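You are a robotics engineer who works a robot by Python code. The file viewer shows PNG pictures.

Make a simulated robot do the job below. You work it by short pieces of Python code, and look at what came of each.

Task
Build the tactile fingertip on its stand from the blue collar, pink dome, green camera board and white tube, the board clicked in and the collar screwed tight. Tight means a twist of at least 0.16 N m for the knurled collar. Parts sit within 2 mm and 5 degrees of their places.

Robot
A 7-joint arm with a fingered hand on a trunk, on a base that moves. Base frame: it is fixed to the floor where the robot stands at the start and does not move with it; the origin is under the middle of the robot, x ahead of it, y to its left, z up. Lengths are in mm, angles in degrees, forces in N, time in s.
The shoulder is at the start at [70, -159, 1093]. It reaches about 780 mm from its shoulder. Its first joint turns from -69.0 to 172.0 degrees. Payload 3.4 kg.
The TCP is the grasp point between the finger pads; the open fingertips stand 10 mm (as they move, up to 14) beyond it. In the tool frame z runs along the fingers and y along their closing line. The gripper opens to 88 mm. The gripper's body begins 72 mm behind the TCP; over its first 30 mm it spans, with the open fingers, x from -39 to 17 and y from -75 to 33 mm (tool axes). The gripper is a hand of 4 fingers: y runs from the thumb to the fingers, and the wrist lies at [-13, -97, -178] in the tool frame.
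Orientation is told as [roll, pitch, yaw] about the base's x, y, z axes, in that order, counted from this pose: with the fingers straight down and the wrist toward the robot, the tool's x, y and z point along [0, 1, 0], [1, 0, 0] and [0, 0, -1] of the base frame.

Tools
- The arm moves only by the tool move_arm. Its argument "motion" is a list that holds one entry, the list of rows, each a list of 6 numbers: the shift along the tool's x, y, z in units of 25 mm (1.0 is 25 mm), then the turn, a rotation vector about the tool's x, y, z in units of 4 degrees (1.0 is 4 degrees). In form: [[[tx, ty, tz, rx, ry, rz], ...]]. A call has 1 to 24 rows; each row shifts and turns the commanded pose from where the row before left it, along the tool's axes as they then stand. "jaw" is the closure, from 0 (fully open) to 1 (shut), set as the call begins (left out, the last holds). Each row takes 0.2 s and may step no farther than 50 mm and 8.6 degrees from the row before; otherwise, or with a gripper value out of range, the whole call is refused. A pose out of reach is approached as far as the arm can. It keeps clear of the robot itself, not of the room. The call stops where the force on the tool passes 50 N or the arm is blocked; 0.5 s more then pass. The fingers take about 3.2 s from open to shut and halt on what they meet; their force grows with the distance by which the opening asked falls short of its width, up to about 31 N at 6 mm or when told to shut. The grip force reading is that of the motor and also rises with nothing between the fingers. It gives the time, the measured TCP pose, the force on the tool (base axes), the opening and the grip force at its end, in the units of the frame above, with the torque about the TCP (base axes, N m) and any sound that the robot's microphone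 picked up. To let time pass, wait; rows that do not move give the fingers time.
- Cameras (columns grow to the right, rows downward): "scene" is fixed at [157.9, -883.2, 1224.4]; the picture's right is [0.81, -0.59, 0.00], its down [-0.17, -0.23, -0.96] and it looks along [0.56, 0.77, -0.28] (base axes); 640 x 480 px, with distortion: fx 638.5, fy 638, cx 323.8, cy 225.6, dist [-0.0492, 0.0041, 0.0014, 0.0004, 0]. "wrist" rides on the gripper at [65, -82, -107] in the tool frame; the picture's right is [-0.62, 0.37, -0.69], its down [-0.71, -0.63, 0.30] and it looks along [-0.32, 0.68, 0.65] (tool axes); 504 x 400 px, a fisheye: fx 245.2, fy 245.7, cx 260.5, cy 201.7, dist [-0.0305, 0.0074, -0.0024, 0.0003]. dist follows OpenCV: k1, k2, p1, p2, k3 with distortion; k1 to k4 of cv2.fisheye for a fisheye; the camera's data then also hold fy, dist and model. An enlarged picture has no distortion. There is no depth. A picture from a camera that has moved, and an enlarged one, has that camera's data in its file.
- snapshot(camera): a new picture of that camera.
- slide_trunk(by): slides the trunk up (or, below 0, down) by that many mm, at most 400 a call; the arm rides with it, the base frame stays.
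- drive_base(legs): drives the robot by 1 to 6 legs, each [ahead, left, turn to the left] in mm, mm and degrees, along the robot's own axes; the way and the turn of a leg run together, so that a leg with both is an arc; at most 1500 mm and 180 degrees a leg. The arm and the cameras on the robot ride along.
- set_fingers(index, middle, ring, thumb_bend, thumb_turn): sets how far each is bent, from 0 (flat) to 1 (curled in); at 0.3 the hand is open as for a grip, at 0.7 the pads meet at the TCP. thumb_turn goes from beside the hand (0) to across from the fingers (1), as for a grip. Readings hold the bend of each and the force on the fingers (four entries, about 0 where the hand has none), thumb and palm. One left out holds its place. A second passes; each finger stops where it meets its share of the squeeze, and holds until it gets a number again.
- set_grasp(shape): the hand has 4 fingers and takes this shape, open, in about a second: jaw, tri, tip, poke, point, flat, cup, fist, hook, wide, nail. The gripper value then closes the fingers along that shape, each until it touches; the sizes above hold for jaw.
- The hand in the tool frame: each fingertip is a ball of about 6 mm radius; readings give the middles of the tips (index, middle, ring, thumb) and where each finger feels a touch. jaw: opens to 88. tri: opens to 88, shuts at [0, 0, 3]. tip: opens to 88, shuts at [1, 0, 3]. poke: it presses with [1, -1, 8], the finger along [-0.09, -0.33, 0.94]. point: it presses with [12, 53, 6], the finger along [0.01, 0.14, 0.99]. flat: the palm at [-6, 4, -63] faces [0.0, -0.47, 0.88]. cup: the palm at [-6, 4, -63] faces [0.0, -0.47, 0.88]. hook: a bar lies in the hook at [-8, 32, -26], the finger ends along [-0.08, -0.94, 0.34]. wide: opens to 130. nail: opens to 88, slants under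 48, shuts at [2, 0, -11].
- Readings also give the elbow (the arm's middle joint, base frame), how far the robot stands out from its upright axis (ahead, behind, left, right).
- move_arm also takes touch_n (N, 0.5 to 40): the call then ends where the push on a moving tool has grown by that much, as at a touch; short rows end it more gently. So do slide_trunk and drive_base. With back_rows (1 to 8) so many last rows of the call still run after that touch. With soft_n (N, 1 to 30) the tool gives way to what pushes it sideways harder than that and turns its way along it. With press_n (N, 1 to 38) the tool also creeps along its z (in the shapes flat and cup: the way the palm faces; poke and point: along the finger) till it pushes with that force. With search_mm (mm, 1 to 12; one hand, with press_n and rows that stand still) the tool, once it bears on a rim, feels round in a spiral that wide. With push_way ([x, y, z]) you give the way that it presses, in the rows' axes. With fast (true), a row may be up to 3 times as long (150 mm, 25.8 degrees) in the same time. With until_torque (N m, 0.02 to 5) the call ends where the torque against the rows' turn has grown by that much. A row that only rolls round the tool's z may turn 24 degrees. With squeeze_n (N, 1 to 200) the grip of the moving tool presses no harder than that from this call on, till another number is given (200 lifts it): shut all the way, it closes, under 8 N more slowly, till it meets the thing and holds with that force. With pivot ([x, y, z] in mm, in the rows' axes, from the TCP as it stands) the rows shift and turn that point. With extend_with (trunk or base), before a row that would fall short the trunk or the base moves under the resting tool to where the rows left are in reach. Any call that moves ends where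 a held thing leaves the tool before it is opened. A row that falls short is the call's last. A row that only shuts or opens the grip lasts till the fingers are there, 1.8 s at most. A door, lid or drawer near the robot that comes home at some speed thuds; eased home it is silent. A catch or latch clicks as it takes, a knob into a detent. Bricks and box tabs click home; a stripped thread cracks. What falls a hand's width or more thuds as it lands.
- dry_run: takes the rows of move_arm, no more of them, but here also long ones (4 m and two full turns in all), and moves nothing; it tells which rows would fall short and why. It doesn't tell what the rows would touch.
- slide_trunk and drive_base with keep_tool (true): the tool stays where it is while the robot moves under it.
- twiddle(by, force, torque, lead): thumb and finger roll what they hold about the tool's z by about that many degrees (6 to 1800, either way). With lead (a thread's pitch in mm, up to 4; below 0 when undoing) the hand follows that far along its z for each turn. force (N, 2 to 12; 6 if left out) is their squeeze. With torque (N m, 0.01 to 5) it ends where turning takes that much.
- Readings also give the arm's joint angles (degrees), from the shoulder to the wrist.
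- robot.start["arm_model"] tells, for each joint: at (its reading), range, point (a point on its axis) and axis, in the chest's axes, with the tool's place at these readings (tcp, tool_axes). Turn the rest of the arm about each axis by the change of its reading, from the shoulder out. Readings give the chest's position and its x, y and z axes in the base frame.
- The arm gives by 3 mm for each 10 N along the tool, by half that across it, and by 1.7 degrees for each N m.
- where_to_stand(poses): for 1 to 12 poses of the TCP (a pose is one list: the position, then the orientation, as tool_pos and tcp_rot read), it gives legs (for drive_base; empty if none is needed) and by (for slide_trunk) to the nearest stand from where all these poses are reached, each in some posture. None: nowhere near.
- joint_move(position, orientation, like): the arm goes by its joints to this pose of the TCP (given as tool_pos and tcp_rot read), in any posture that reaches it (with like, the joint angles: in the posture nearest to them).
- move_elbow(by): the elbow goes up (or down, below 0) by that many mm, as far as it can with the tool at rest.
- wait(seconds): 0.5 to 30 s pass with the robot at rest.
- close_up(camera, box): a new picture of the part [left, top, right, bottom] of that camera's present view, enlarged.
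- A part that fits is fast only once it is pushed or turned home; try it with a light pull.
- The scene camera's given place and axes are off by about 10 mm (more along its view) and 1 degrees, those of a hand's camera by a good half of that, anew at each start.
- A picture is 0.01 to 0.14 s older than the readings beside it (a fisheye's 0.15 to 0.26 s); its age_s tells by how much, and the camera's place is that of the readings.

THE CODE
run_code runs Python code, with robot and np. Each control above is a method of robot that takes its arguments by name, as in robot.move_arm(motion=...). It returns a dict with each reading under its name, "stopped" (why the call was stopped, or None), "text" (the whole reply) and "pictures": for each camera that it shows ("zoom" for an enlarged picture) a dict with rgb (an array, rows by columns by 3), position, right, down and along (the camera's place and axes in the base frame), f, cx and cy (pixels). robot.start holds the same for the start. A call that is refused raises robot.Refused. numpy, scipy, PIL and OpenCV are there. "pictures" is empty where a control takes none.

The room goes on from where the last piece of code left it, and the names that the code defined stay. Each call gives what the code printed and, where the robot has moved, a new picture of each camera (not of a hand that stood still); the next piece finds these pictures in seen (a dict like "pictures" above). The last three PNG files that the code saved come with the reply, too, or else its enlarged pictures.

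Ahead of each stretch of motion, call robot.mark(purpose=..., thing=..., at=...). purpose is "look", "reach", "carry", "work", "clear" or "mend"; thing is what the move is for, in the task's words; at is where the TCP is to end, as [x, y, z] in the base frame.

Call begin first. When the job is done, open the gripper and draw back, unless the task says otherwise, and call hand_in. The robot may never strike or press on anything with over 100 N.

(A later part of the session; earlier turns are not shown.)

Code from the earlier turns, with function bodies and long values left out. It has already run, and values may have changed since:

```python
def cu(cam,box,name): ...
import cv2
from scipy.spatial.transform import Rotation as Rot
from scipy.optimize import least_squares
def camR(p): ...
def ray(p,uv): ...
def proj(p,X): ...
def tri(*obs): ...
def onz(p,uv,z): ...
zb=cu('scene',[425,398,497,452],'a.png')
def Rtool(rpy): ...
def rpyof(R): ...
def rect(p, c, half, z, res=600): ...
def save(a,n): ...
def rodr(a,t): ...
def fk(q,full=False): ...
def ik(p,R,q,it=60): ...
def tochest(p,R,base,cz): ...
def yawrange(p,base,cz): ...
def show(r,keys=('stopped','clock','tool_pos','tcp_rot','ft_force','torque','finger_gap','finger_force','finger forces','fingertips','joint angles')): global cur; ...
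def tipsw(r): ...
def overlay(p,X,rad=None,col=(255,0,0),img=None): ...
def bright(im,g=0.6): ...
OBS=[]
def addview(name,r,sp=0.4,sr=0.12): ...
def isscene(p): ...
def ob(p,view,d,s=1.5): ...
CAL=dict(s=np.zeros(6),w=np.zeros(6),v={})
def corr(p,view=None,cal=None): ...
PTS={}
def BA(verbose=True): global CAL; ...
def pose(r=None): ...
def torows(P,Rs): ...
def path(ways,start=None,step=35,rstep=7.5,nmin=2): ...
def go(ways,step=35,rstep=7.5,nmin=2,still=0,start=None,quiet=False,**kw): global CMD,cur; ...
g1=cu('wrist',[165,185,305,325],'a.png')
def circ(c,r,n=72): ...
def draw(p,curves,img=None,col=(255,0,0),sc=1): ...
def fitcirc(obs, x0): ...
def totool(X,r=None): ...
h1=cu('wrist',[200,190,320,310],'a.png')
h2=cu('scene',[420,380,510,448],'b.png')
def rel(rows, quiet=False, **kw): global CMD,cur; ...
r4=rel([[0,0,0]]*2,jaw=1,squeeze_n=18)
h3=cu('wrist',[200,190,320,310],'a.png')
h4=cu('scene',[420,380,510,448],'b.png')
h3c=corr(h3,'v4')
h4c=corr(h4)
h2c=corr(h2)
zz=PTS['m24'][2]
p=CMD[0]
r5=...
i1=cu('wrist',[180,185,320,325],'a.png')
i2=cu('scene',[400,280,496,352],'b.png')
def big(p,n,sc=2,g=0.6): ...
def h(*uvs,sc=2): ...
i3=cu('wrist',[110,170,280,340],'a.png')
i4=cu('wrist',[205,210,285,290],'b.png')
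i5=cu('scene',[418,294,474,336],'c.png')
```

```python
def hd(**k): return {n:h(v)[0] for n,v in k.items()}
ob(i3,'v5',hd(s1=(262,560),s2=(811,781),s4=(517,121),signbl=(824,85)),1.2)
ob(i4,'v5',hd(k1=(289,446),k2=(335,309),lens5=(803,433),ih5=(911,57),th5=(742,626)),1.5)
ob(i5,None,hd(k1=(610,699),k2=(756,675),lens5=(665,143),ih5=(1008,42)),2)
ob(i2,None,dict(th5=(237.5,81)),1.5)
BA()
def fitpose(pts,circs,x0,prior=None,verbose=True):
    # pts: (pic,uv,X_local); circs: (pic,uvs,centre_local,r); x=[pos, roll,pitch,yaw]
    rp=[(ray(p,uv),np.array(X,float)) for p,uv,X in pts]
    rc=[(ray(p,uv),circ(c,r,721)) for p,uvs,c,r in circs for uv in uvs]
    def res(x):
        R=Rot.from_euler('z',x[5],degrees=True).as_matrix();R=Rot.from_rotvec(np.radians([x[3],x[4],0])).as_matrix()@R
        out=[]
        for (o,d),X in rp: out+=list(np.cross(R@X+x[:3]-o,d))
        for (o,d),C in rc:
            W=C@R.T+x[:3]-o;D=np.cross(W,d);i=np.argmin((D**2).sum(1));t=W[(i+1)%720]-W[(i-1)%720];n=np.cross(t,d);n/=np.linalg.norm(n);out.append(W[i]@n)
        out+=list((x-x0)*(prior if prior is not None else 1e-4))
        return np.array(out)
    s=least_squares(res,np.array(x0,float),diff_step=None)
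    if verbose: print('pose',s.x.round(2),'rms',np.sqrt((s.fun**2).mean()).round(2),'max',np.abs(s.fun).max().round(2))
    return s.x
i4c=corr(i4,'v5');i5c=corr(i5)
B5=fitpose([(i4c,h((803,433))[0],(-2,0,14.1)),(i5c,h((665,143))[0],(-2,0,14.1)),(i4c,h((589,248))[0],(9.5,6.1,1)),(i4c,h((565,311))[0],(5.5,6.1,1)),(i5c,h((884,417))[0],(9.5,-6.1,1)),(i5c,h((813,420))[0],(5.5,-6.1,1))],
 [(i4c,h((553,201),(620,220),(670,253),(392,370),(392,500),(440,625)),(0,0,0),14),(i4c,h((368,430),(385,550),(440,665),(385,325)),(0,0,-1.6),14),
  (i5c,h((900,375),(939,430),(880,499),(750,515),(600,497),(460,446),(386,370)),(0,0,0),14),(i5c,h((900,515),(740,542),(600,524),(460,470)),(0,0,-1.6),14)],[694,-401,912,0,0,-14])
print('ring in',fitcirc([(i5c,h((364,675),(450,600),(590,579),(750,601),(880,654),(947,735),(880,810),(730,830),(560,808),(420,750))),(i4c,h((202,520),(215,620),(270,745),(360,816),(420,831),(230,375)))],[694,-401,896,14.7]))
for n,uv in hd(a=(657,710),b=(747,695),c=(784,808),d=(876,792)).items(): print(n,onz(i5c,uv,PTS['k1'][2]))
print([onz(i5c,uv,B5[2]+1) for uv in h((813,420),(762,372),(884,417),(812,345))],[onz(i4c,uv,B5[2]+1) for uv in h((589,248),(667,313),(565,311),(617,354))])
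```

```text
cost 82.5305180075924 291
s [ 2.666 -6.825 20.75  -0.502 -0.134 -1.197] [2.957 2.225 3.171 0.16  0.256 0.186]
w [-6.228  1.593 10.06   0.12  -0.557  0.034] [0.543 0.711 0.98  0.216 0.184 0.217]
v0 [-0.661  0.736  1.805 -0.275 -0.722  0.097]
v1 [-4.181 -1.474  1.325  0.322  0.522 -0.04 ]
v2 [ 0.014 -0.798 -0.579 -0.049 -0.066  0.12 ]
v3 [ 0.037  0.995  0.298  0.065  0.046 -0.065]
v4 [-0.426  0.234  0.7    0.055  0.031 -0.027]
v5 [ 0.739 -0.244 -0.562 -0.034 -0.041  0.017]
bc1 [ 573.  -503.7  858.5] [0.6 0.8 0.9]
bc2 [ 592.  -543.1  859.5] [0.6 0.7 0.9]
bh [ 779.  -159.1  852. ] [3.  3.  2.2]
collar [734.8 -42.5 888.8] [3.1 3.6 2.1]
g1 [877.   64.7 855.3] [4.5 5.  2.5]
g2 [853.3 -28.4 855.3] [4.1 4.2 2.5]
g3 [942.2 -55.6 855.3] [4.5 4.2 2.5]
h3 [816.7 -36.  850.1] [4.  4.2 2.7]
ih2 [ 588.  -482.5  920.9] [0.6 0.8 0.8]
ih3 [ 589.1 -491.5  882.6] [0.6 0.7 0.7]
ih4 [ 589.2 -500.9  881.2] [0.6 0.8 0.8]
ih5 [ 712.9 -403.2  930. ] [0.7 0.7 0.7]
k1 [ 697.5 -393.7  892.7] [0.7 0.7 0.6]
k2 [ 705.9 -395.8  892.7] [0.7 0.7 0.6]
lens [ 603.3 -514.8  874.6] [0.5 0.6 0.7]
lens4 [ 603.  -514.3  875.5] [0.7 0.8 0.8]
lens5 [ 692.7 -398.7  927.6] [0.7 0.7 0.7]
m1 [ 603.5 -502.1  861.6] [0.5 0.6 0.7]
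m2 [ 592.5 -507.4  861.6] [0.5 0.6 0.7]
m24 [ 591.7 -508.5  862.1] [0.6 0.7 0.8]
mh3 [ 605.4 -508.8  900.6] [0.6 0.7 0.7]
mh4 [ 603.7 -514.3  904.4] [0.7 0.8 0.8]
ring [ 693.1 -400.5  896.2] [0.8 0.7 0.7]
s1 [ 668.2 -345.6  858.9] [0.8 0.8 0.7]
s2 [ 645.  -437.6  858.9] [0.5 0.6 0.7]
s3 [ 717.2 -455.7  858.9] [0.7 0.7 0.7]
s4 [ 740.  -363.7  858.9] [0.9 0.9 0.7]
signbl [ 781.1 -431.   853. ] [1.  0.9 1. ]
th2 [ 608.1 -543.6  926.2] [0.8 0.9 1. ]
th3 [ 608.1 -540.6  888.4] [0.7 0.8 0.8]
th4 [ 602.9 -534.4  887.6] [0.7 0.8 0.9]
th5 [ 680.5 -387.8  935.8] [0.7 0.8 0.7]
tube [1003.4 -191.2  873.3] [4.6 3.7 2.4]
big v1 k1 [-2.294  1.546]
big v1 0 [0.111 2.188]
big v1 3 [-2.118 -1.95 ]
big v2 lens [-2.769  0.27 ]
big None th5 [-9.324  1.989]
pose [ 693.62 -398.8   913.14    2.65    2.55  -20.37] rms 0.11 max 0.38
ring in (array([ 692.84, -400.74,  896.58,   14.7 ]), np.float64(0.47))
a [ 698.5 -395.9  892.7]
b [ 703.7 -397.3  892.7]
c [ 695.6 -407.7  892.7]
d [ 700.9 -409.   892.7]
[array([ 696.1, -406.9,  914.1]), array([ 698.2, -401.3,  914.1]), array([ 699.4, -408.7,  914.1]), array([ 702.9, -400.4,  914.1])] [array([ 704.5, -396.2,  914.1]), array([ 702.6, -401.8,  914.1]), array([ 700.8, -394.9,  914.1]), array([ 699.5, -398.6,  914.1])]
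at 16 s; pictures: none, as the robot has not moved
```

```python
OBS[:]=[o for o in OBS if o[3] not in('th5','ih5')]
BA(False);print(CAL['s'],CAL['w'],CAL['v']['v5'])
i4c=corr(i4,'v5');i5c=corr(i5)
B5=fitpose([(i4c,h((803,433))[0],(-2,0,14.1)),(i5c,h((665,143))[0],(-2,0,14.1)),(i4c,h((589,248))[0],(9.5,6.1,1)),(i4c,h((565,311))[0],(5.5,6.1,1)),(i5c,h((884,417))[0],(9.5,-6.1,1)),(i5c,h((813,420))[0],(5.5,-6.1,1))],
 [(i4c,h((553,201),(620,220),(670,253),(392,370),(392,500),(440,625)),(0,0,0),14),(i4c,h((368,430),(385,550),(440,665),(385,325)),(0,0,-1.6),14),
  (i5c,h((900,375),(939,430),(880,499),(750,515),(600,497),(460,446),(386,370)),(0,0,0),14),(i5c,h((900,515),(740,542),(600,524),(460,470)),(0,0,-1.6),14)],[694,-401,912,0,0,-14])
# the stand by the same method (origin: pocket floor centre)
ST5=fitpose([(i5c,h((657,710))[0],(4.3,6.1,0)),(i5c,h((747,695))[0],(9.7,6.1,0)),(i5c,h((784,808))[0],(4.3,-6.1,0)),(i5c,h((876,792))[0],(9.7,-6.1,0)),(i5c,h((610,699))[0],(2.8,7.6,0)),(i5c,h((756,675))[0],(11.2,7.6,0)),(i4c,h((289,446))[0],(2.8,7.6,0)),(i4c,h((335,309))[0],(11.2,7.6,0)),(i4c,h((325,435))[0],(4.3,6.1,0))],
 [(i5c,h((364,675),(450,600),(590,579),(750,601),(880,654),(947,735),(880,810),(730,830),(560,808),(420,750)),(0,0,3.8),14.7),(i4c,h((202,520),(215,620),(270,745),(360,816),(420,831),(230,375)),(0,0,3.8),14.7),(i5c,h((400,692),(480,658),(590,647),(700,658),(850,710),(915,757)),(0,0,-0.2),14.7)],[693,-401,892,0,0,-14])
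# check of the board model on the untouched board
zbc=corr(zb);h1c=corr(h1,'v3')
B0=fitpose([(zbc,(359,116),(-2,0,14.1)),(h1c,(265.5,227),(-2,0,14.1)),(zbc,(233,216),(9.5,6.1,1)),(zbc,(266,162),(9.5,-6.1,1)),(zbc,(266,224),(5.5,6.1,1)),(h1c,(205,160.5),(9.5,6.1,1))],[(zbc,[(203,203),(230,164),(275,150),(440,195),(459,237),(430,281),(360,297),(280,282),(220,243)],(0,0,0),14),(h1c,[(191,145),(225,154),(136,225)],(0,0,0),14)],[602,-513,861,0,0,115])
print(totool(B5[:3]),totool(PTS['lens5']),totool(PTS['lens4'],r4))
```

```text
[ 3.433 -6.715 21.134 -0.474 -0.146 -1.034] [-6.4    1.777  9.865  0.199 -0.487  0.131] [ 0.617 -0.232 -0.371 -0.081 -0.097  0.018]
pose [ 693.68 -399.04  913.02    2.27    2.65  -20.25] rms 0.11 max 0.29
pose [ 692.99 -400.76  892.64    0.23    0.22  -14.11] rms 0.15 max 0.41
pose [ 602.1  -513.4   860.72    0.16   -0.08  115.9 ] rms 0.09 max 0.26
[ 2.69  1.87 12.18] [ 2.28  0.94 -2.27] [ 0.91 -0.39 -0.87]
at 16 s; pictures: none, as the robot has not moved
```

```python
def Rx6(x): return Rot.from_rotvec(np.radians([x[3],x[4],0])).as_matrix()@Rot.from_euler('z',x[5],degrees=True).as_matrix()
def retarget(B,Tg):
    D=Rx6(Tg)@Rx6(B).T
    return np.array(Tg[:3])+D@(CMD[0]-B[:3]),D@CMD[1]
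Tg=np.array([693.0,-400.75,900.8,0.15,0.1,-14.2])
pt,Rt=retarget(B5,Tg);print(pt,rpyof(Rt))
r6=go([(pt,Rt)],start=CMD,step=6,rstep=3,still=1)
addview('v6',r6,0.7,0.15)
j1=cu('wrist',[205,205,285,285],'a.png');big(j1,'a.png')
j2=cu('scene',[418,299,474,341],'b.png');big(j2,'b.png')
```

```text
[ 690.974 -402.229  911.743] [ -0.685  -3.246 -21.437]
5 rows
stopped None
clock 16.8
tool_pos [690.2, -401.2, 914.4]
tcp_rot [-0.5, -3.1, -21.6]
ft_force [0.8, 0.7, 0.0]
torque [-0.02, 0.0, 0.0]
finger_gap 7.6
finger_force 17.9
finger forces [16.3, 0.1, 0.1, 0.0, 16.4, 0.1]
fingertips [[1.2, 9.1, 2.9], [-6.7, -2.7, -49.7], [-21.8, -3.6, -54.5], [1.4, -9.2, 1.8]]
joint angles [132.6, -8.3, -59.4, 131.4, -62.6, 53.7, 65.5]
at 17 s; pictures: scene, wrist, a.png, b.png
```

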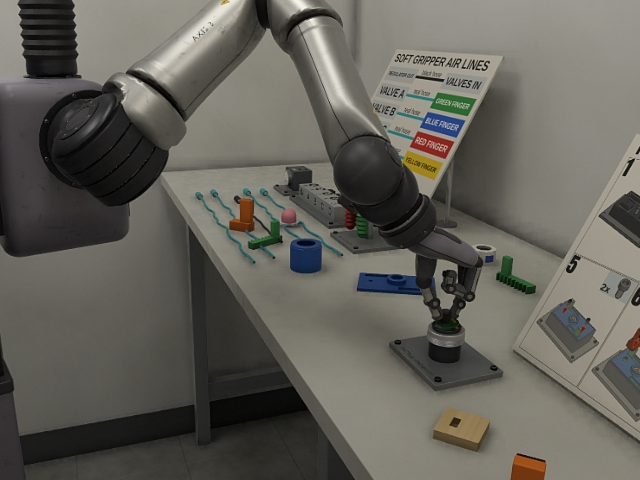

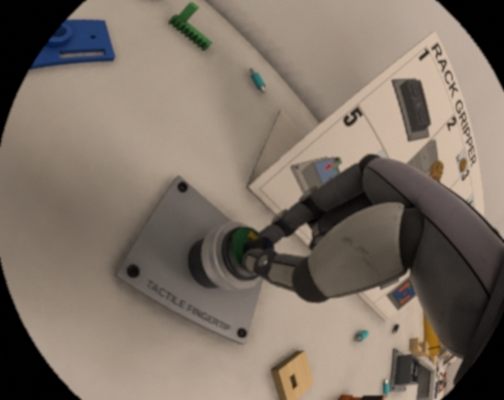

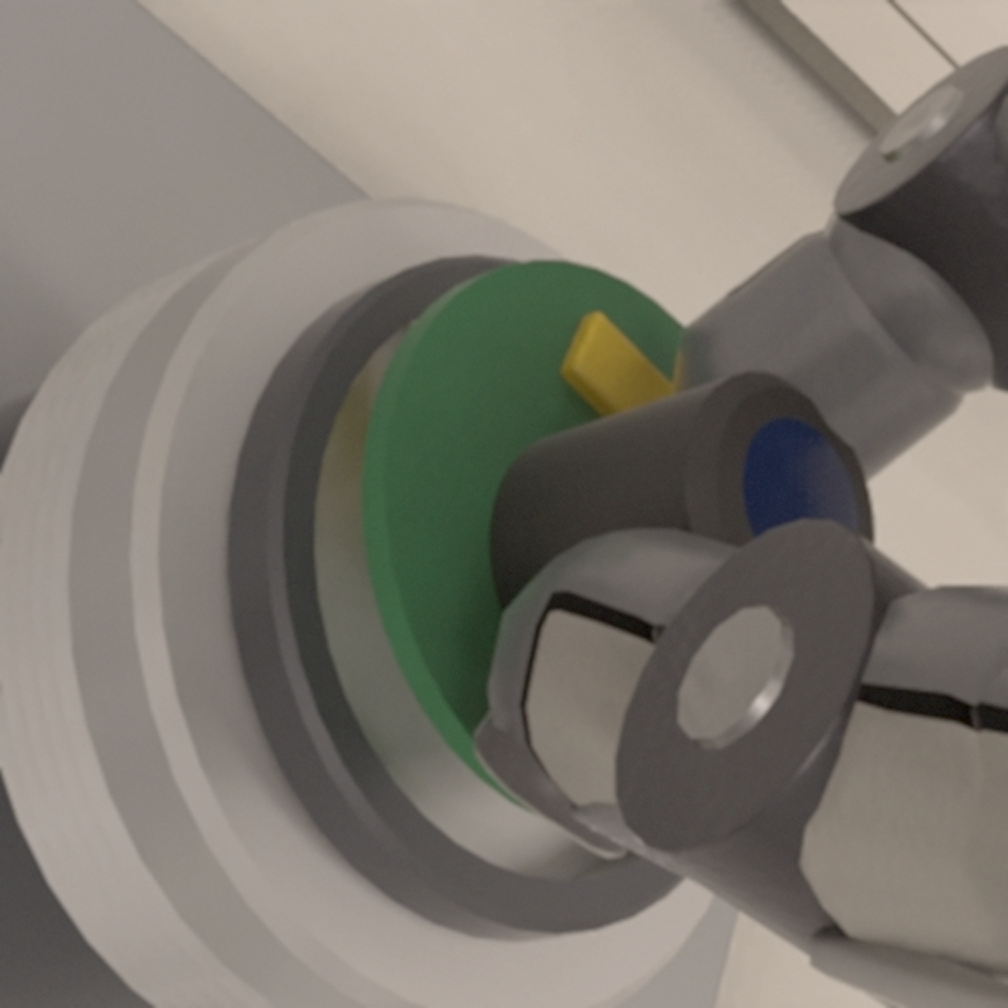

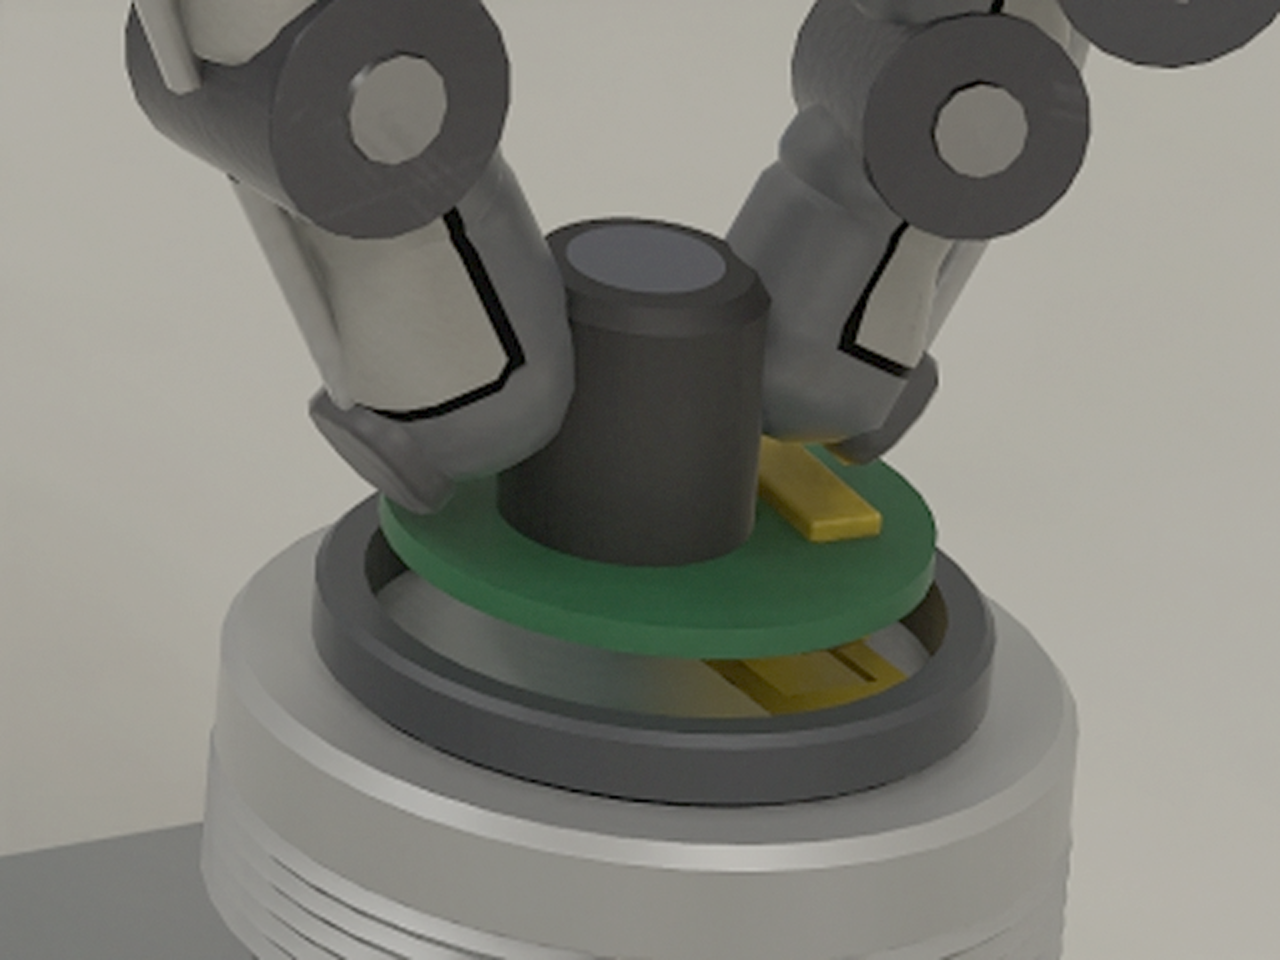

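```python
def track(pa,pb,X,half=6,res=120):
    # find world point X (seen in corrected picture pa) in picture pb by matching top views
    A=cv2.cvtColor(rect(pa,X,half,X[2],res),cv2.COLOR_RGB2GRAY);B=cv2.cvtColor(rect(pb,X,half*2,X[2],2*res-1),cv2.COLOR_RGB2GRAY)
    m=cv2.matchTemplate(B,A,cv2.TM_CCOEFF_NORMED);_,mv,_,ml=cv2.minMaxLoc(m)
    s=2*half/(res-1);d=np.array([-(ml[1]-(res-1)/2)*s,-(ml[0]-(res-1)/2)*s,0])
    return proj(pb,X+d)[0],d,mv
def regview(v,box=[105,165,280,345],keys=('s1','s2','s4')):
    z=cu('wrist',box,'c.png');i3c=corr(i3,'v5')
    for k in keys:
        uv0=[o[2] for o in OBS if o[0] is i3 and o[3]==k][0]
        o,d=ray(i3c,uv0);X=o+d*(PTS[k][2]-o[2])/d[2]
        uv,dd,mv=track(i3c,corr(z),X);print(k,uv,dd,round(mv,2))
        if mv>0.8: ob(z,v,{k:uv},0.8)
    return z
j3=regview('v6',keys=('s1','s2','s4','signbl'))
BA(False);print(CAL['v']['v6'])
def fitstand():
    i4c=corr(i4,'v5');i5c=corr(i5)
    return fitpose([(i5c,h((657,710))[0],(4.3,6.1,0)),(i5c,h((747,695))[0],(9.7,6.1,0)),(i5c,h((784,808))[0],(4.3,-6.1,0)),(i5c,h((876,792))[0],(9.7,-6.1,0)),(i5c,h((610,699))[0],(2.8,7.6,0)),(i5c,h((756,675))[0],(11.2,7.6,0)),(i4c,h((289,446))[0],(2.8,7.6,0)),(i4c,h((335,309))[0],(11.2,7.6,0)),(i4c,h((325,435))[0],(4.3,6.1,0))],
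 [(i5c,h((364,675),(450,600),(590,579),(750,601),(880,654),(947,735),(880,810),(730,830),(560,808),(420,750)),(0,0,3.8),14.7),(i4c,h((202,520),(215,620),(270,745),(360,816),(420,831),(230,375)),(0,0,3.8),14.7),(i5c,h((400,692),(480,658),(590,647),(700,658),(850,710),(915,757)),(0,0,-0.2),14.7)],[693,-401,892,0,0,-14])
ST=fitstand()
j1c=corr(j1,'v6');j2c=corr(j2)
B6=fitpose([(j1c,h((799,490))[0],(-2,0,14.1)),(j2c,h((646,258))[0],(-2,0,14.1)),(j1c,h((599,311))[0],(9.5,6.1,1)),(j1c,h((571,370))[0],(5.5,6.1,1)),(j2c,h((880,513))[0],(9.5,-6.1,1)),(j2c,h((810,523))[0],(5.5,-6.1,1))],
 [(j1c,h((550,261),(620,280),(680,323),(395,410),(388,540),(430,670)),(0,0,0),14),(j1c,h((362,500),(385,630),(440,735),(385,375)),(0,0,-1.6),14),
  (j2c,h((900,474),(937,535),(880,600),(720,629),(600,619),(460,577),(381,500)),(0,0,0),14),(j2c,h((900,618),(720,657),(600,647),(460,604)),(0,0,-1.6),14)],[694,-401,902,0,0,-14])
print(fitcirc([(j1c,h((314,540),(328,660),(385,780),(470,856),(550,879),(345,395)))],[693,-401,ST[2]+3.8,14.7]))
```

```text
s1 [154.281 253.686] [-1.966 -1.664  0.   ] 1.0
s2 [413.597 393.284] [-0.353 -0.958  0.   ] 0.99
s4 [288.702  58.31 ] [-2.874 -0.353  0.   ] 0.99
signbl [428.077  59.359] [-2.067  1.16   0.   ] 0.98
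[ 0.518  0.752  0.975  0.019 -0.09  -0.324]
pose [ 692.58 -401.21  892.4     0.17    0.37  -14.07] rms 0.15 max 0.39
pose [ 693.56 -400.32  900.95    3.25   -1.29  -21.24] rms 0.25 max 0.81
(array([ 692.24, -401.34,  896.2 ,   14.67]), np.float64(0.18))
at 17 s; pictures: c.png
```

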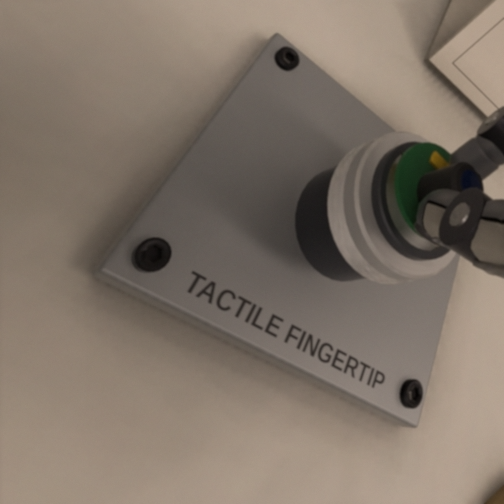

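```python
k1=cu('wrist',[205,205,285,285],'a.png')
k2=cu('scene',[418,299,474,341],'b.png');big(k2,'b.png')
rs=robot.snapshot(camera='wrist');print(rs['text'])
def reproj(p,ref):
    # same camera mount: resample p into ref's intrinsics
    H,W=ref['rgb'].shape[:2];u,v=np.meshgrid(np.arange(W),np.arange(H))
    return cv2.remap(p['rgb'],((u-ref['cx'])/ref['f']*p['f']+p['cx']).astype(np.float32),((v-ref['cy'])/ref['f']*p['f']+p['cy']).astype(np.float32),cv2.INTER_CUBIC)
save(bright(np.vstack([np.hstack([reproj(h3,k1),reproj(i4,k1)]),np.hstack([reproj(j1,k1),k1['rgb']])])),'a.png')
for z in (j1,j3,k1): print(z['position'],z['along'],z['right'])
```

```text
taken
[ 634.  -308.2 1015.2] [ 0.546 -0.571 -0.614] [ 0.082 -0.693  0.717]
[ 634.  -308.2 1015.2] [ 0.546 -0.571 -0.614] [ 0.082 -0.693  0.717]
[ 634.  -308.2 1015.2] [ 0.546 -0.571 -0.614] [ 0.082 -0.693  0.717]
at 17 s; pictures: b.png, a.png
```

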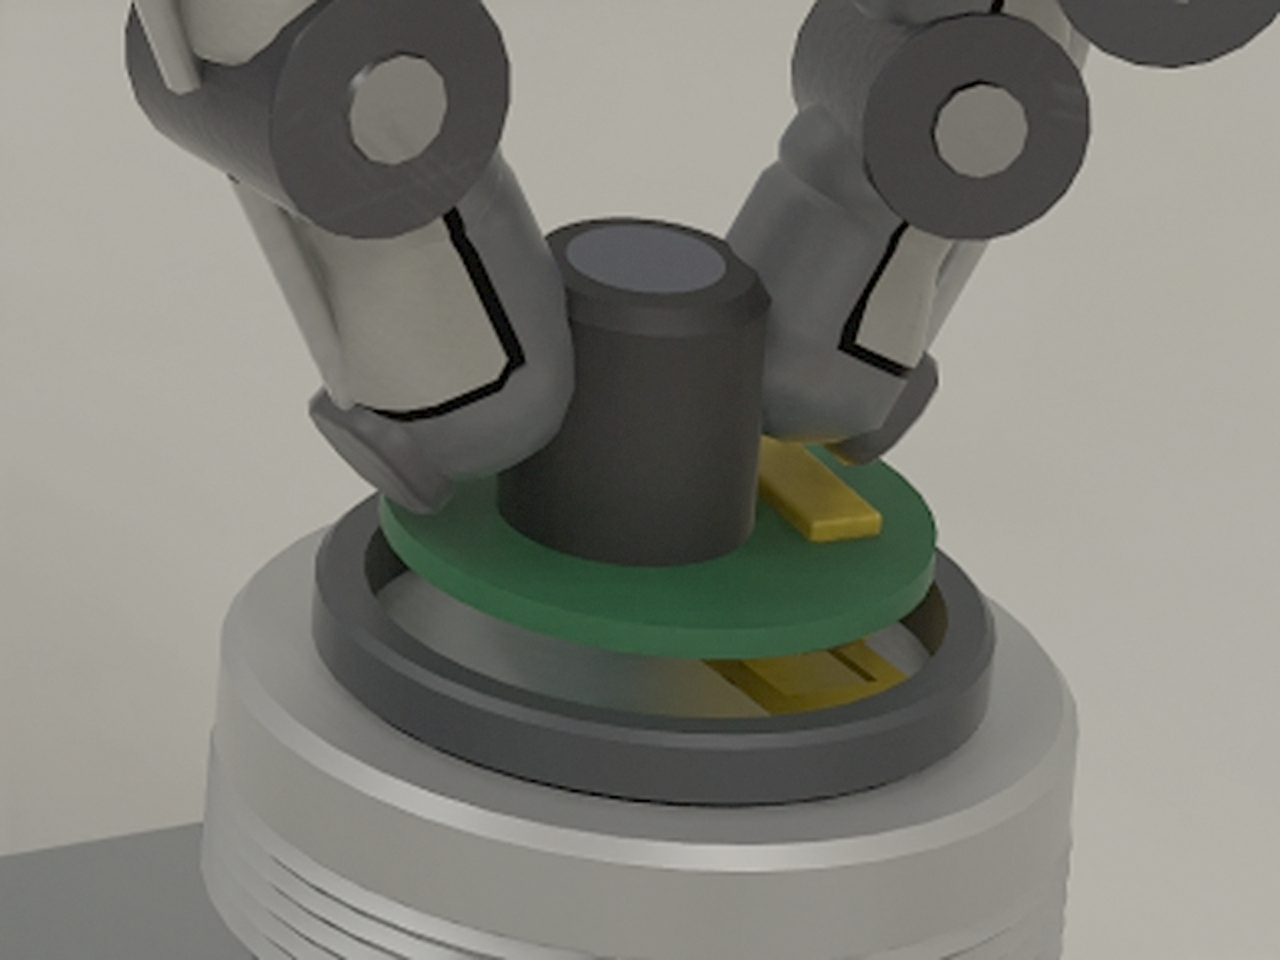

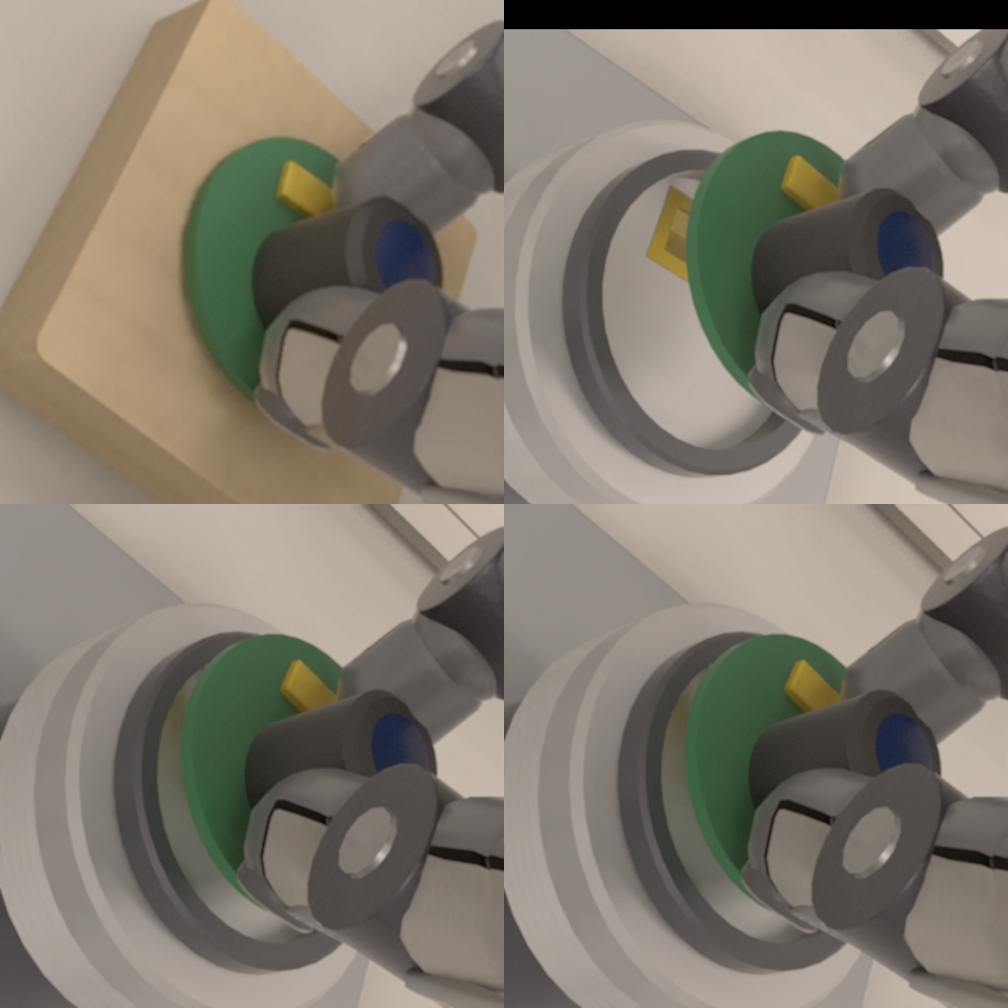

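```python
pr=np.array([1e-4,1e-4,0.3,1e-4,1e-4,1e-4])
Bs=fitpose([(j2c,h((646,258))[0],(-2,0,14.1)),(j2c,h((880,513))[0],(9.5,-6.1,1)),(j2c,h((810,523))[0],(5.5,-6.1,1))],
 [(j2c,h((900,474),(937,535),(880,600),(720,629),(600,619),(460,577),(381,500)),(0,0,0),14),(j2c,h((900,618),(720,657),(600,647),(460,604)),(0,0,-1.6),14)],[694,-401,901,0,0,-14],pr)
Bw=fitpose([(j1c,h((799,490))[0],(-2,0,14.1)),(j1c,h((599,311))[0],(9.5,6.1,1)),(j1c,h((571,370))[0],(5.5,6.1,1))],
 [(j1c,h((550,261),(620,280),(680,323),(395,410),(388,540),(430,670)),(0,0,0),14),(j1c,h((362,500),(385,630),(440,735),(385,375)),(0,0,-1.6),14)],[694,-401,901.5,0,0,-14],pr)
i4c=corr(i4,'v5');i5c=corr(i5)
fitpose([(i4c,h((803,433))[0],(-2,0,14.1)),(i4c,h((589,248))[0],(9.5,6.1,1)),(i4c,h((565,311))[0],(5.5,6.1,1))],
 [(i4c,h((553,201),(620,220),(670,253),(392,370),(392,500),(440,625)),(0,0,0),14),(i4c,h((368,430),(385,550),(440,665),(385,325)),(0,0,-1.6),14)],[694,-401,913,0,0,-14],pr)
fitpose([(i5c,h((665,143))[0],(-2,0,14.1)),(i5c,h((884,417))[0],(9.5,-6.1,1)),(i5c,h((813,420))[0],(5.5,-6.1,1))],
 [(i5c,h((900,375),(939,430),(880,499),(750,515),(600,497),(460,446),(386,370)),(0,0,0),14),(i5c,h((900,515),(740,542),(600,524),(460,470)),(0,0,-1.6),14)],[694,-401,913,0,0,-14],pr)
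def boardcurves(x):
    R=Rx6(x);cs=[circ((0,0,0),14),circ((0,0,-1.6),14),circ((-2,0,0),6.5),circ((-2,0,14.1),4),np.array([(5.5,6.1,1),(9.5,6.1,1),(9.5,-6.1,1),(5.5,-6.1,1),(5.5,6.1,1)])]
    return [c@R.T+x[:3] for c in cs]
save(draw(j2c,boardcurves(Bs),sc=2),'a.png');save(draw(j1c,boardcurves(Bw),sc=2),'b.png')
```

```text
pose [ 691.97 -401.58  901.25    0.37   -0.26  -15.9 ] rms 0.09 max 0.18
pose [ 693.22 -400.08  902.1    -0.2     1.06  -20.17] rms 0.09 max 0.22
pose [ 692.91 -398.91  913.56    1.97    3.48  -20.85] rms 0.09 max 0.18
pose [ 692.72 -399.94  913.13    2.67    2.66  -19.  ] rms 0.08 max 0.18
at 17 s; pictures: a.png, b.png
```

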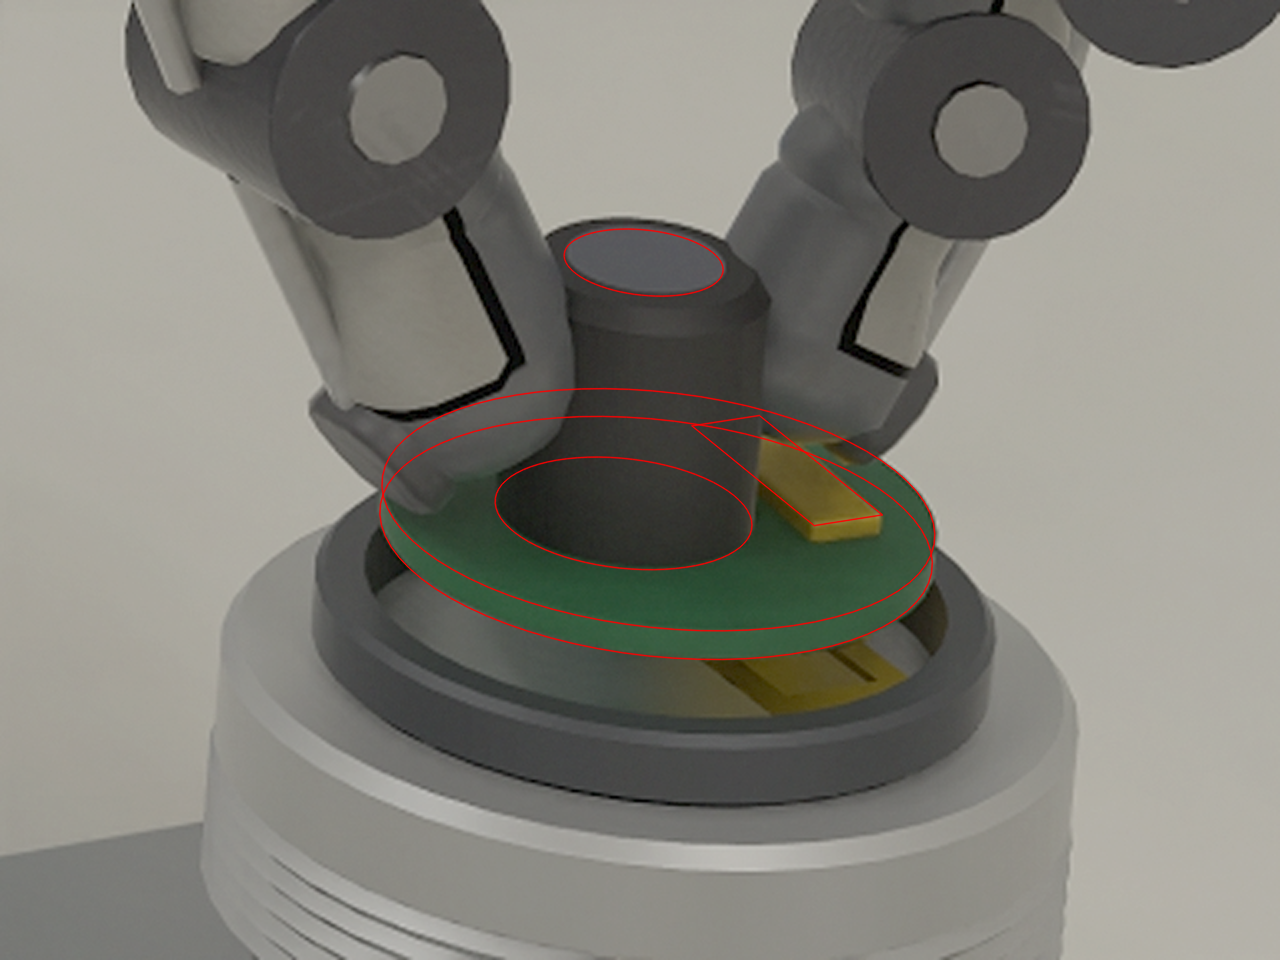

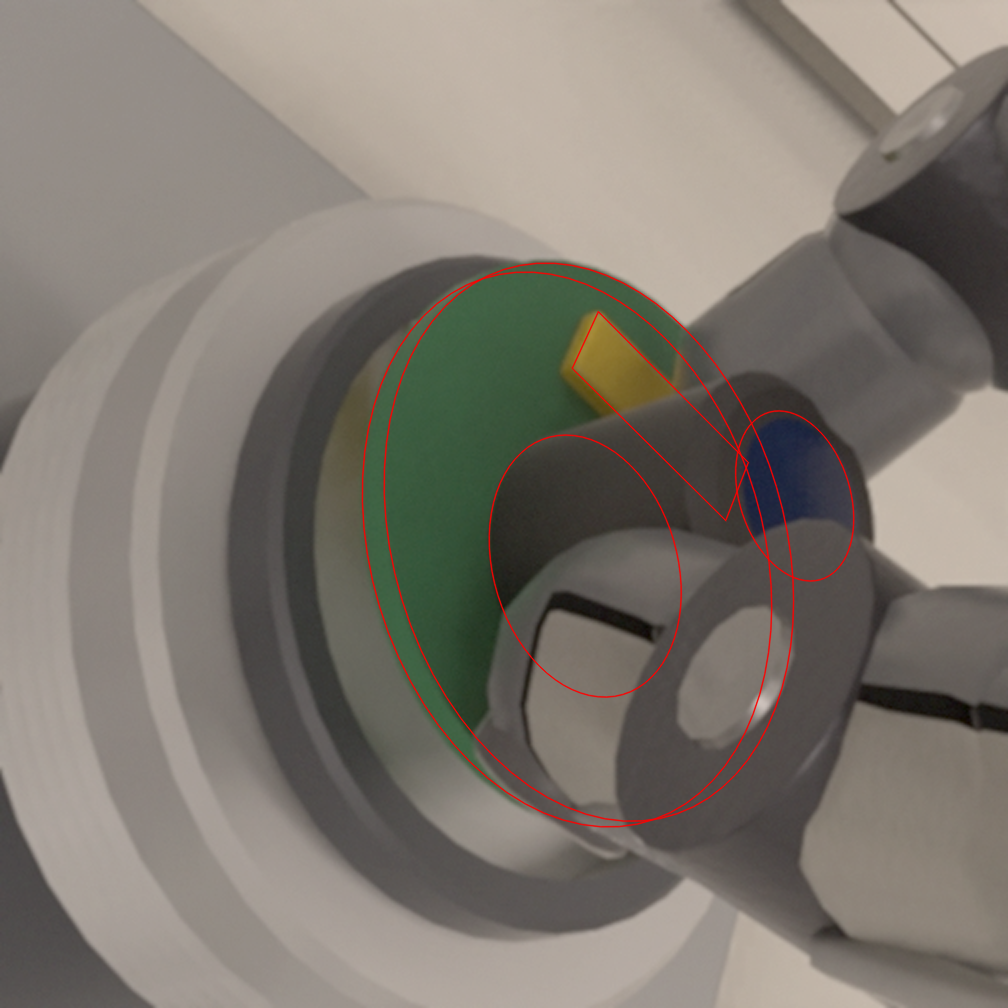

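```python
B=np.array([692.8,-400.8,900.6,0,0,-19.5]);Tg=np.array([692.6,-401.1,900.3,0,0,-14.2])
pt,Rt=retarget(B,Tg)
r7=go([(pt,Rt)],start=CMD,step=6,rstep=6,nmin=2,still=3,squeeze_n=12)
addview('v7',r7,0.7,0.15)
k1=cu('wrist',[205,205,285,285],'a.png');big(k1,'a.png')
k2=cu('scene',[418,299,474,341],'b.png');big(k2,'b.png')
k3=regview('v7',keys=('s1','s2','s4','signbl'))
```

```text
5 rows
stopped None
clock 18.3
tool_pos [688.6, -402.2, 913.5]
tcp_rot [-0.5, -3.4, -16.2]
ft_force [0.1, 0.2, 0.2]
torque [-0.04, -0.02, 0.01]
finger_gap 8.8
finger_force 5.5
finger forces [5.4, 0.0, 0.0, 0.1, 5.3, 0.0]
fingertips [[0.8, 9.6, 3.1], [-7.1, -2.7, -49.0], [-21.2, -2.8, -55.3], [-1.7, -11.5, 2.6]]
joint angles [132.6, -6.0, -60.2, 130.2, -64.9, 57.2, 61.3]
s1 [154.567 226.293] [-1.059 -1.462  0.   ] 0.99
s2 [403.444 405.72 ] [-0.958 -1.563  0.   ] 0.99
s4 [304.857  54.146] [-1.361 -1.16   0.   ] 0.98
signbl [441.817  72.213] [-0.857 -0.655  0.   ] 0.96
at 18 s; pictures: scene, wrist, a.png, b.png, c.png
```

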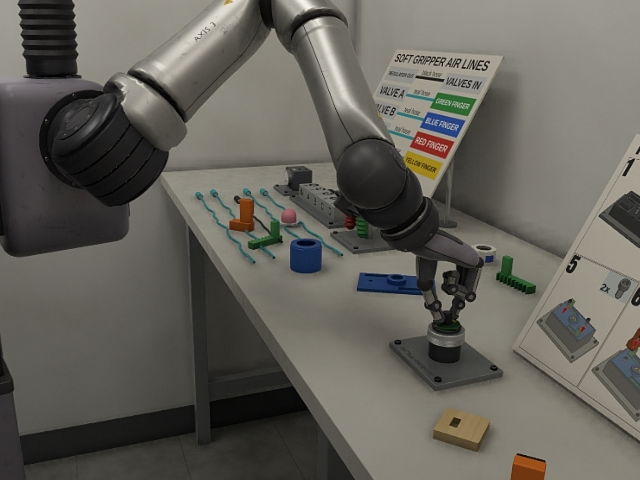

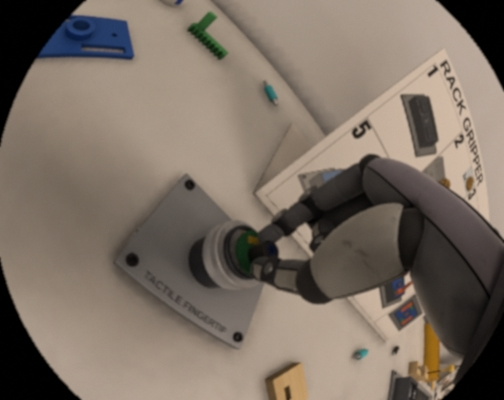

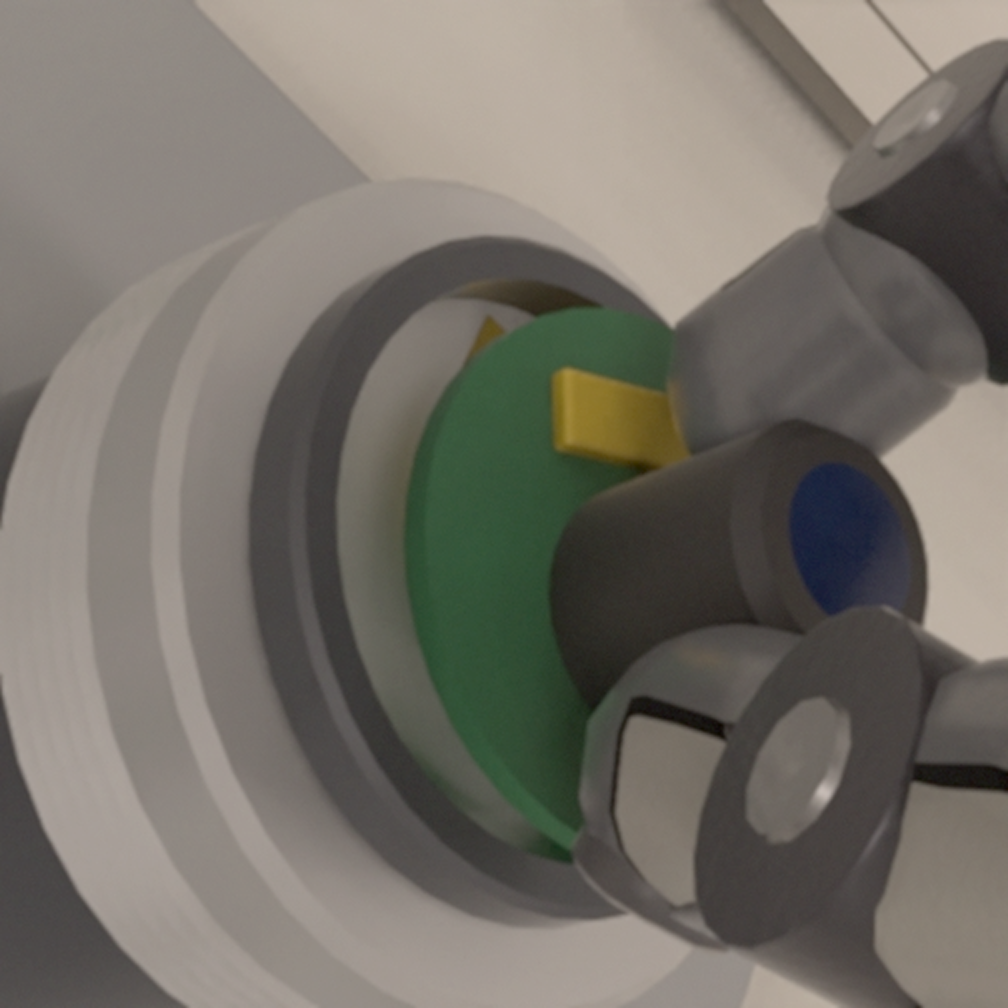

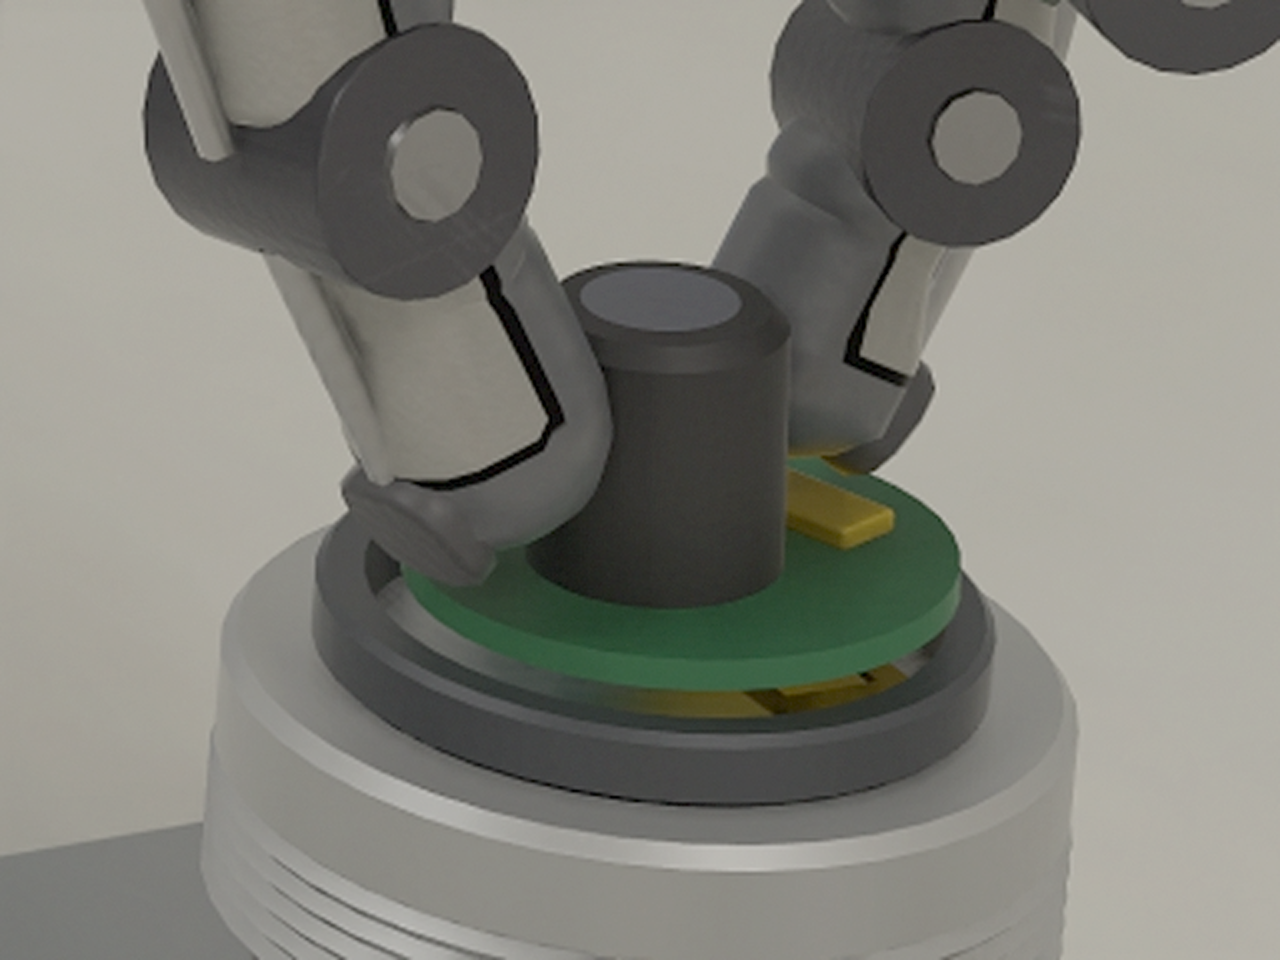

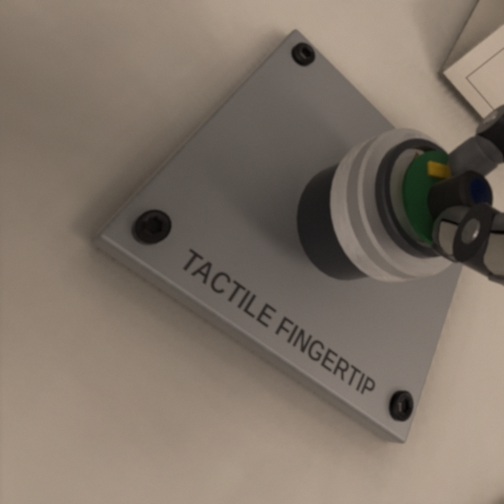

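```python
for i in range(3):
    r=robot.wait(seconds=1.0);cur=r;print(r['clock'],r['finger_force'],r['finger_gap'],r['fingertips'][0],r['fingertips'][3],r['bend'],r['ft_force'],r['tool_pos'])
    z=cu('wrist',[205,205,285,285],'a.png')
    if i==0: seq=[k1['rgb']]
    seq.append(z['rgb'])
save(bright(np.vstack([np.hstack(seq[:2]),np.hstack(seq[2:])])),'c.png')
l1=z;big(l1,'a.png');l2=cu('scene',[418,299,474,341],'b.png');big(l2,'b.png')
```

```text
19.3 5.4 9.2 [0.8, 9.3, 3.4] [-5.4, -10.3, 1.2] [0.67, 1.0, 1.0, 0.66, 1.0] [-0.2, -0.3, 0.1] [688.6, -402.2, 913.5]
20.3 5.4 9.2 [0.8, 9.3, 3.4] [-5.4, -10.3, 1.2] [0.67, 1.0, 1.0, 0.66, 1.0] [0.7, -0.2, 0.0] [688.6, -402.2, 913.5]
21.3 5.4 9.2 [0.8, 9.3, 3.4] [-5.4, -10.3, 1.2] [0.67, 1.0, 1.0, 0.66, 1.0] [-0.7, -0.7, -1.0] [688.6, -402.2, 913.4]
at 21 s; pictures: scene, wrist, c.png, a.png, b.png
```

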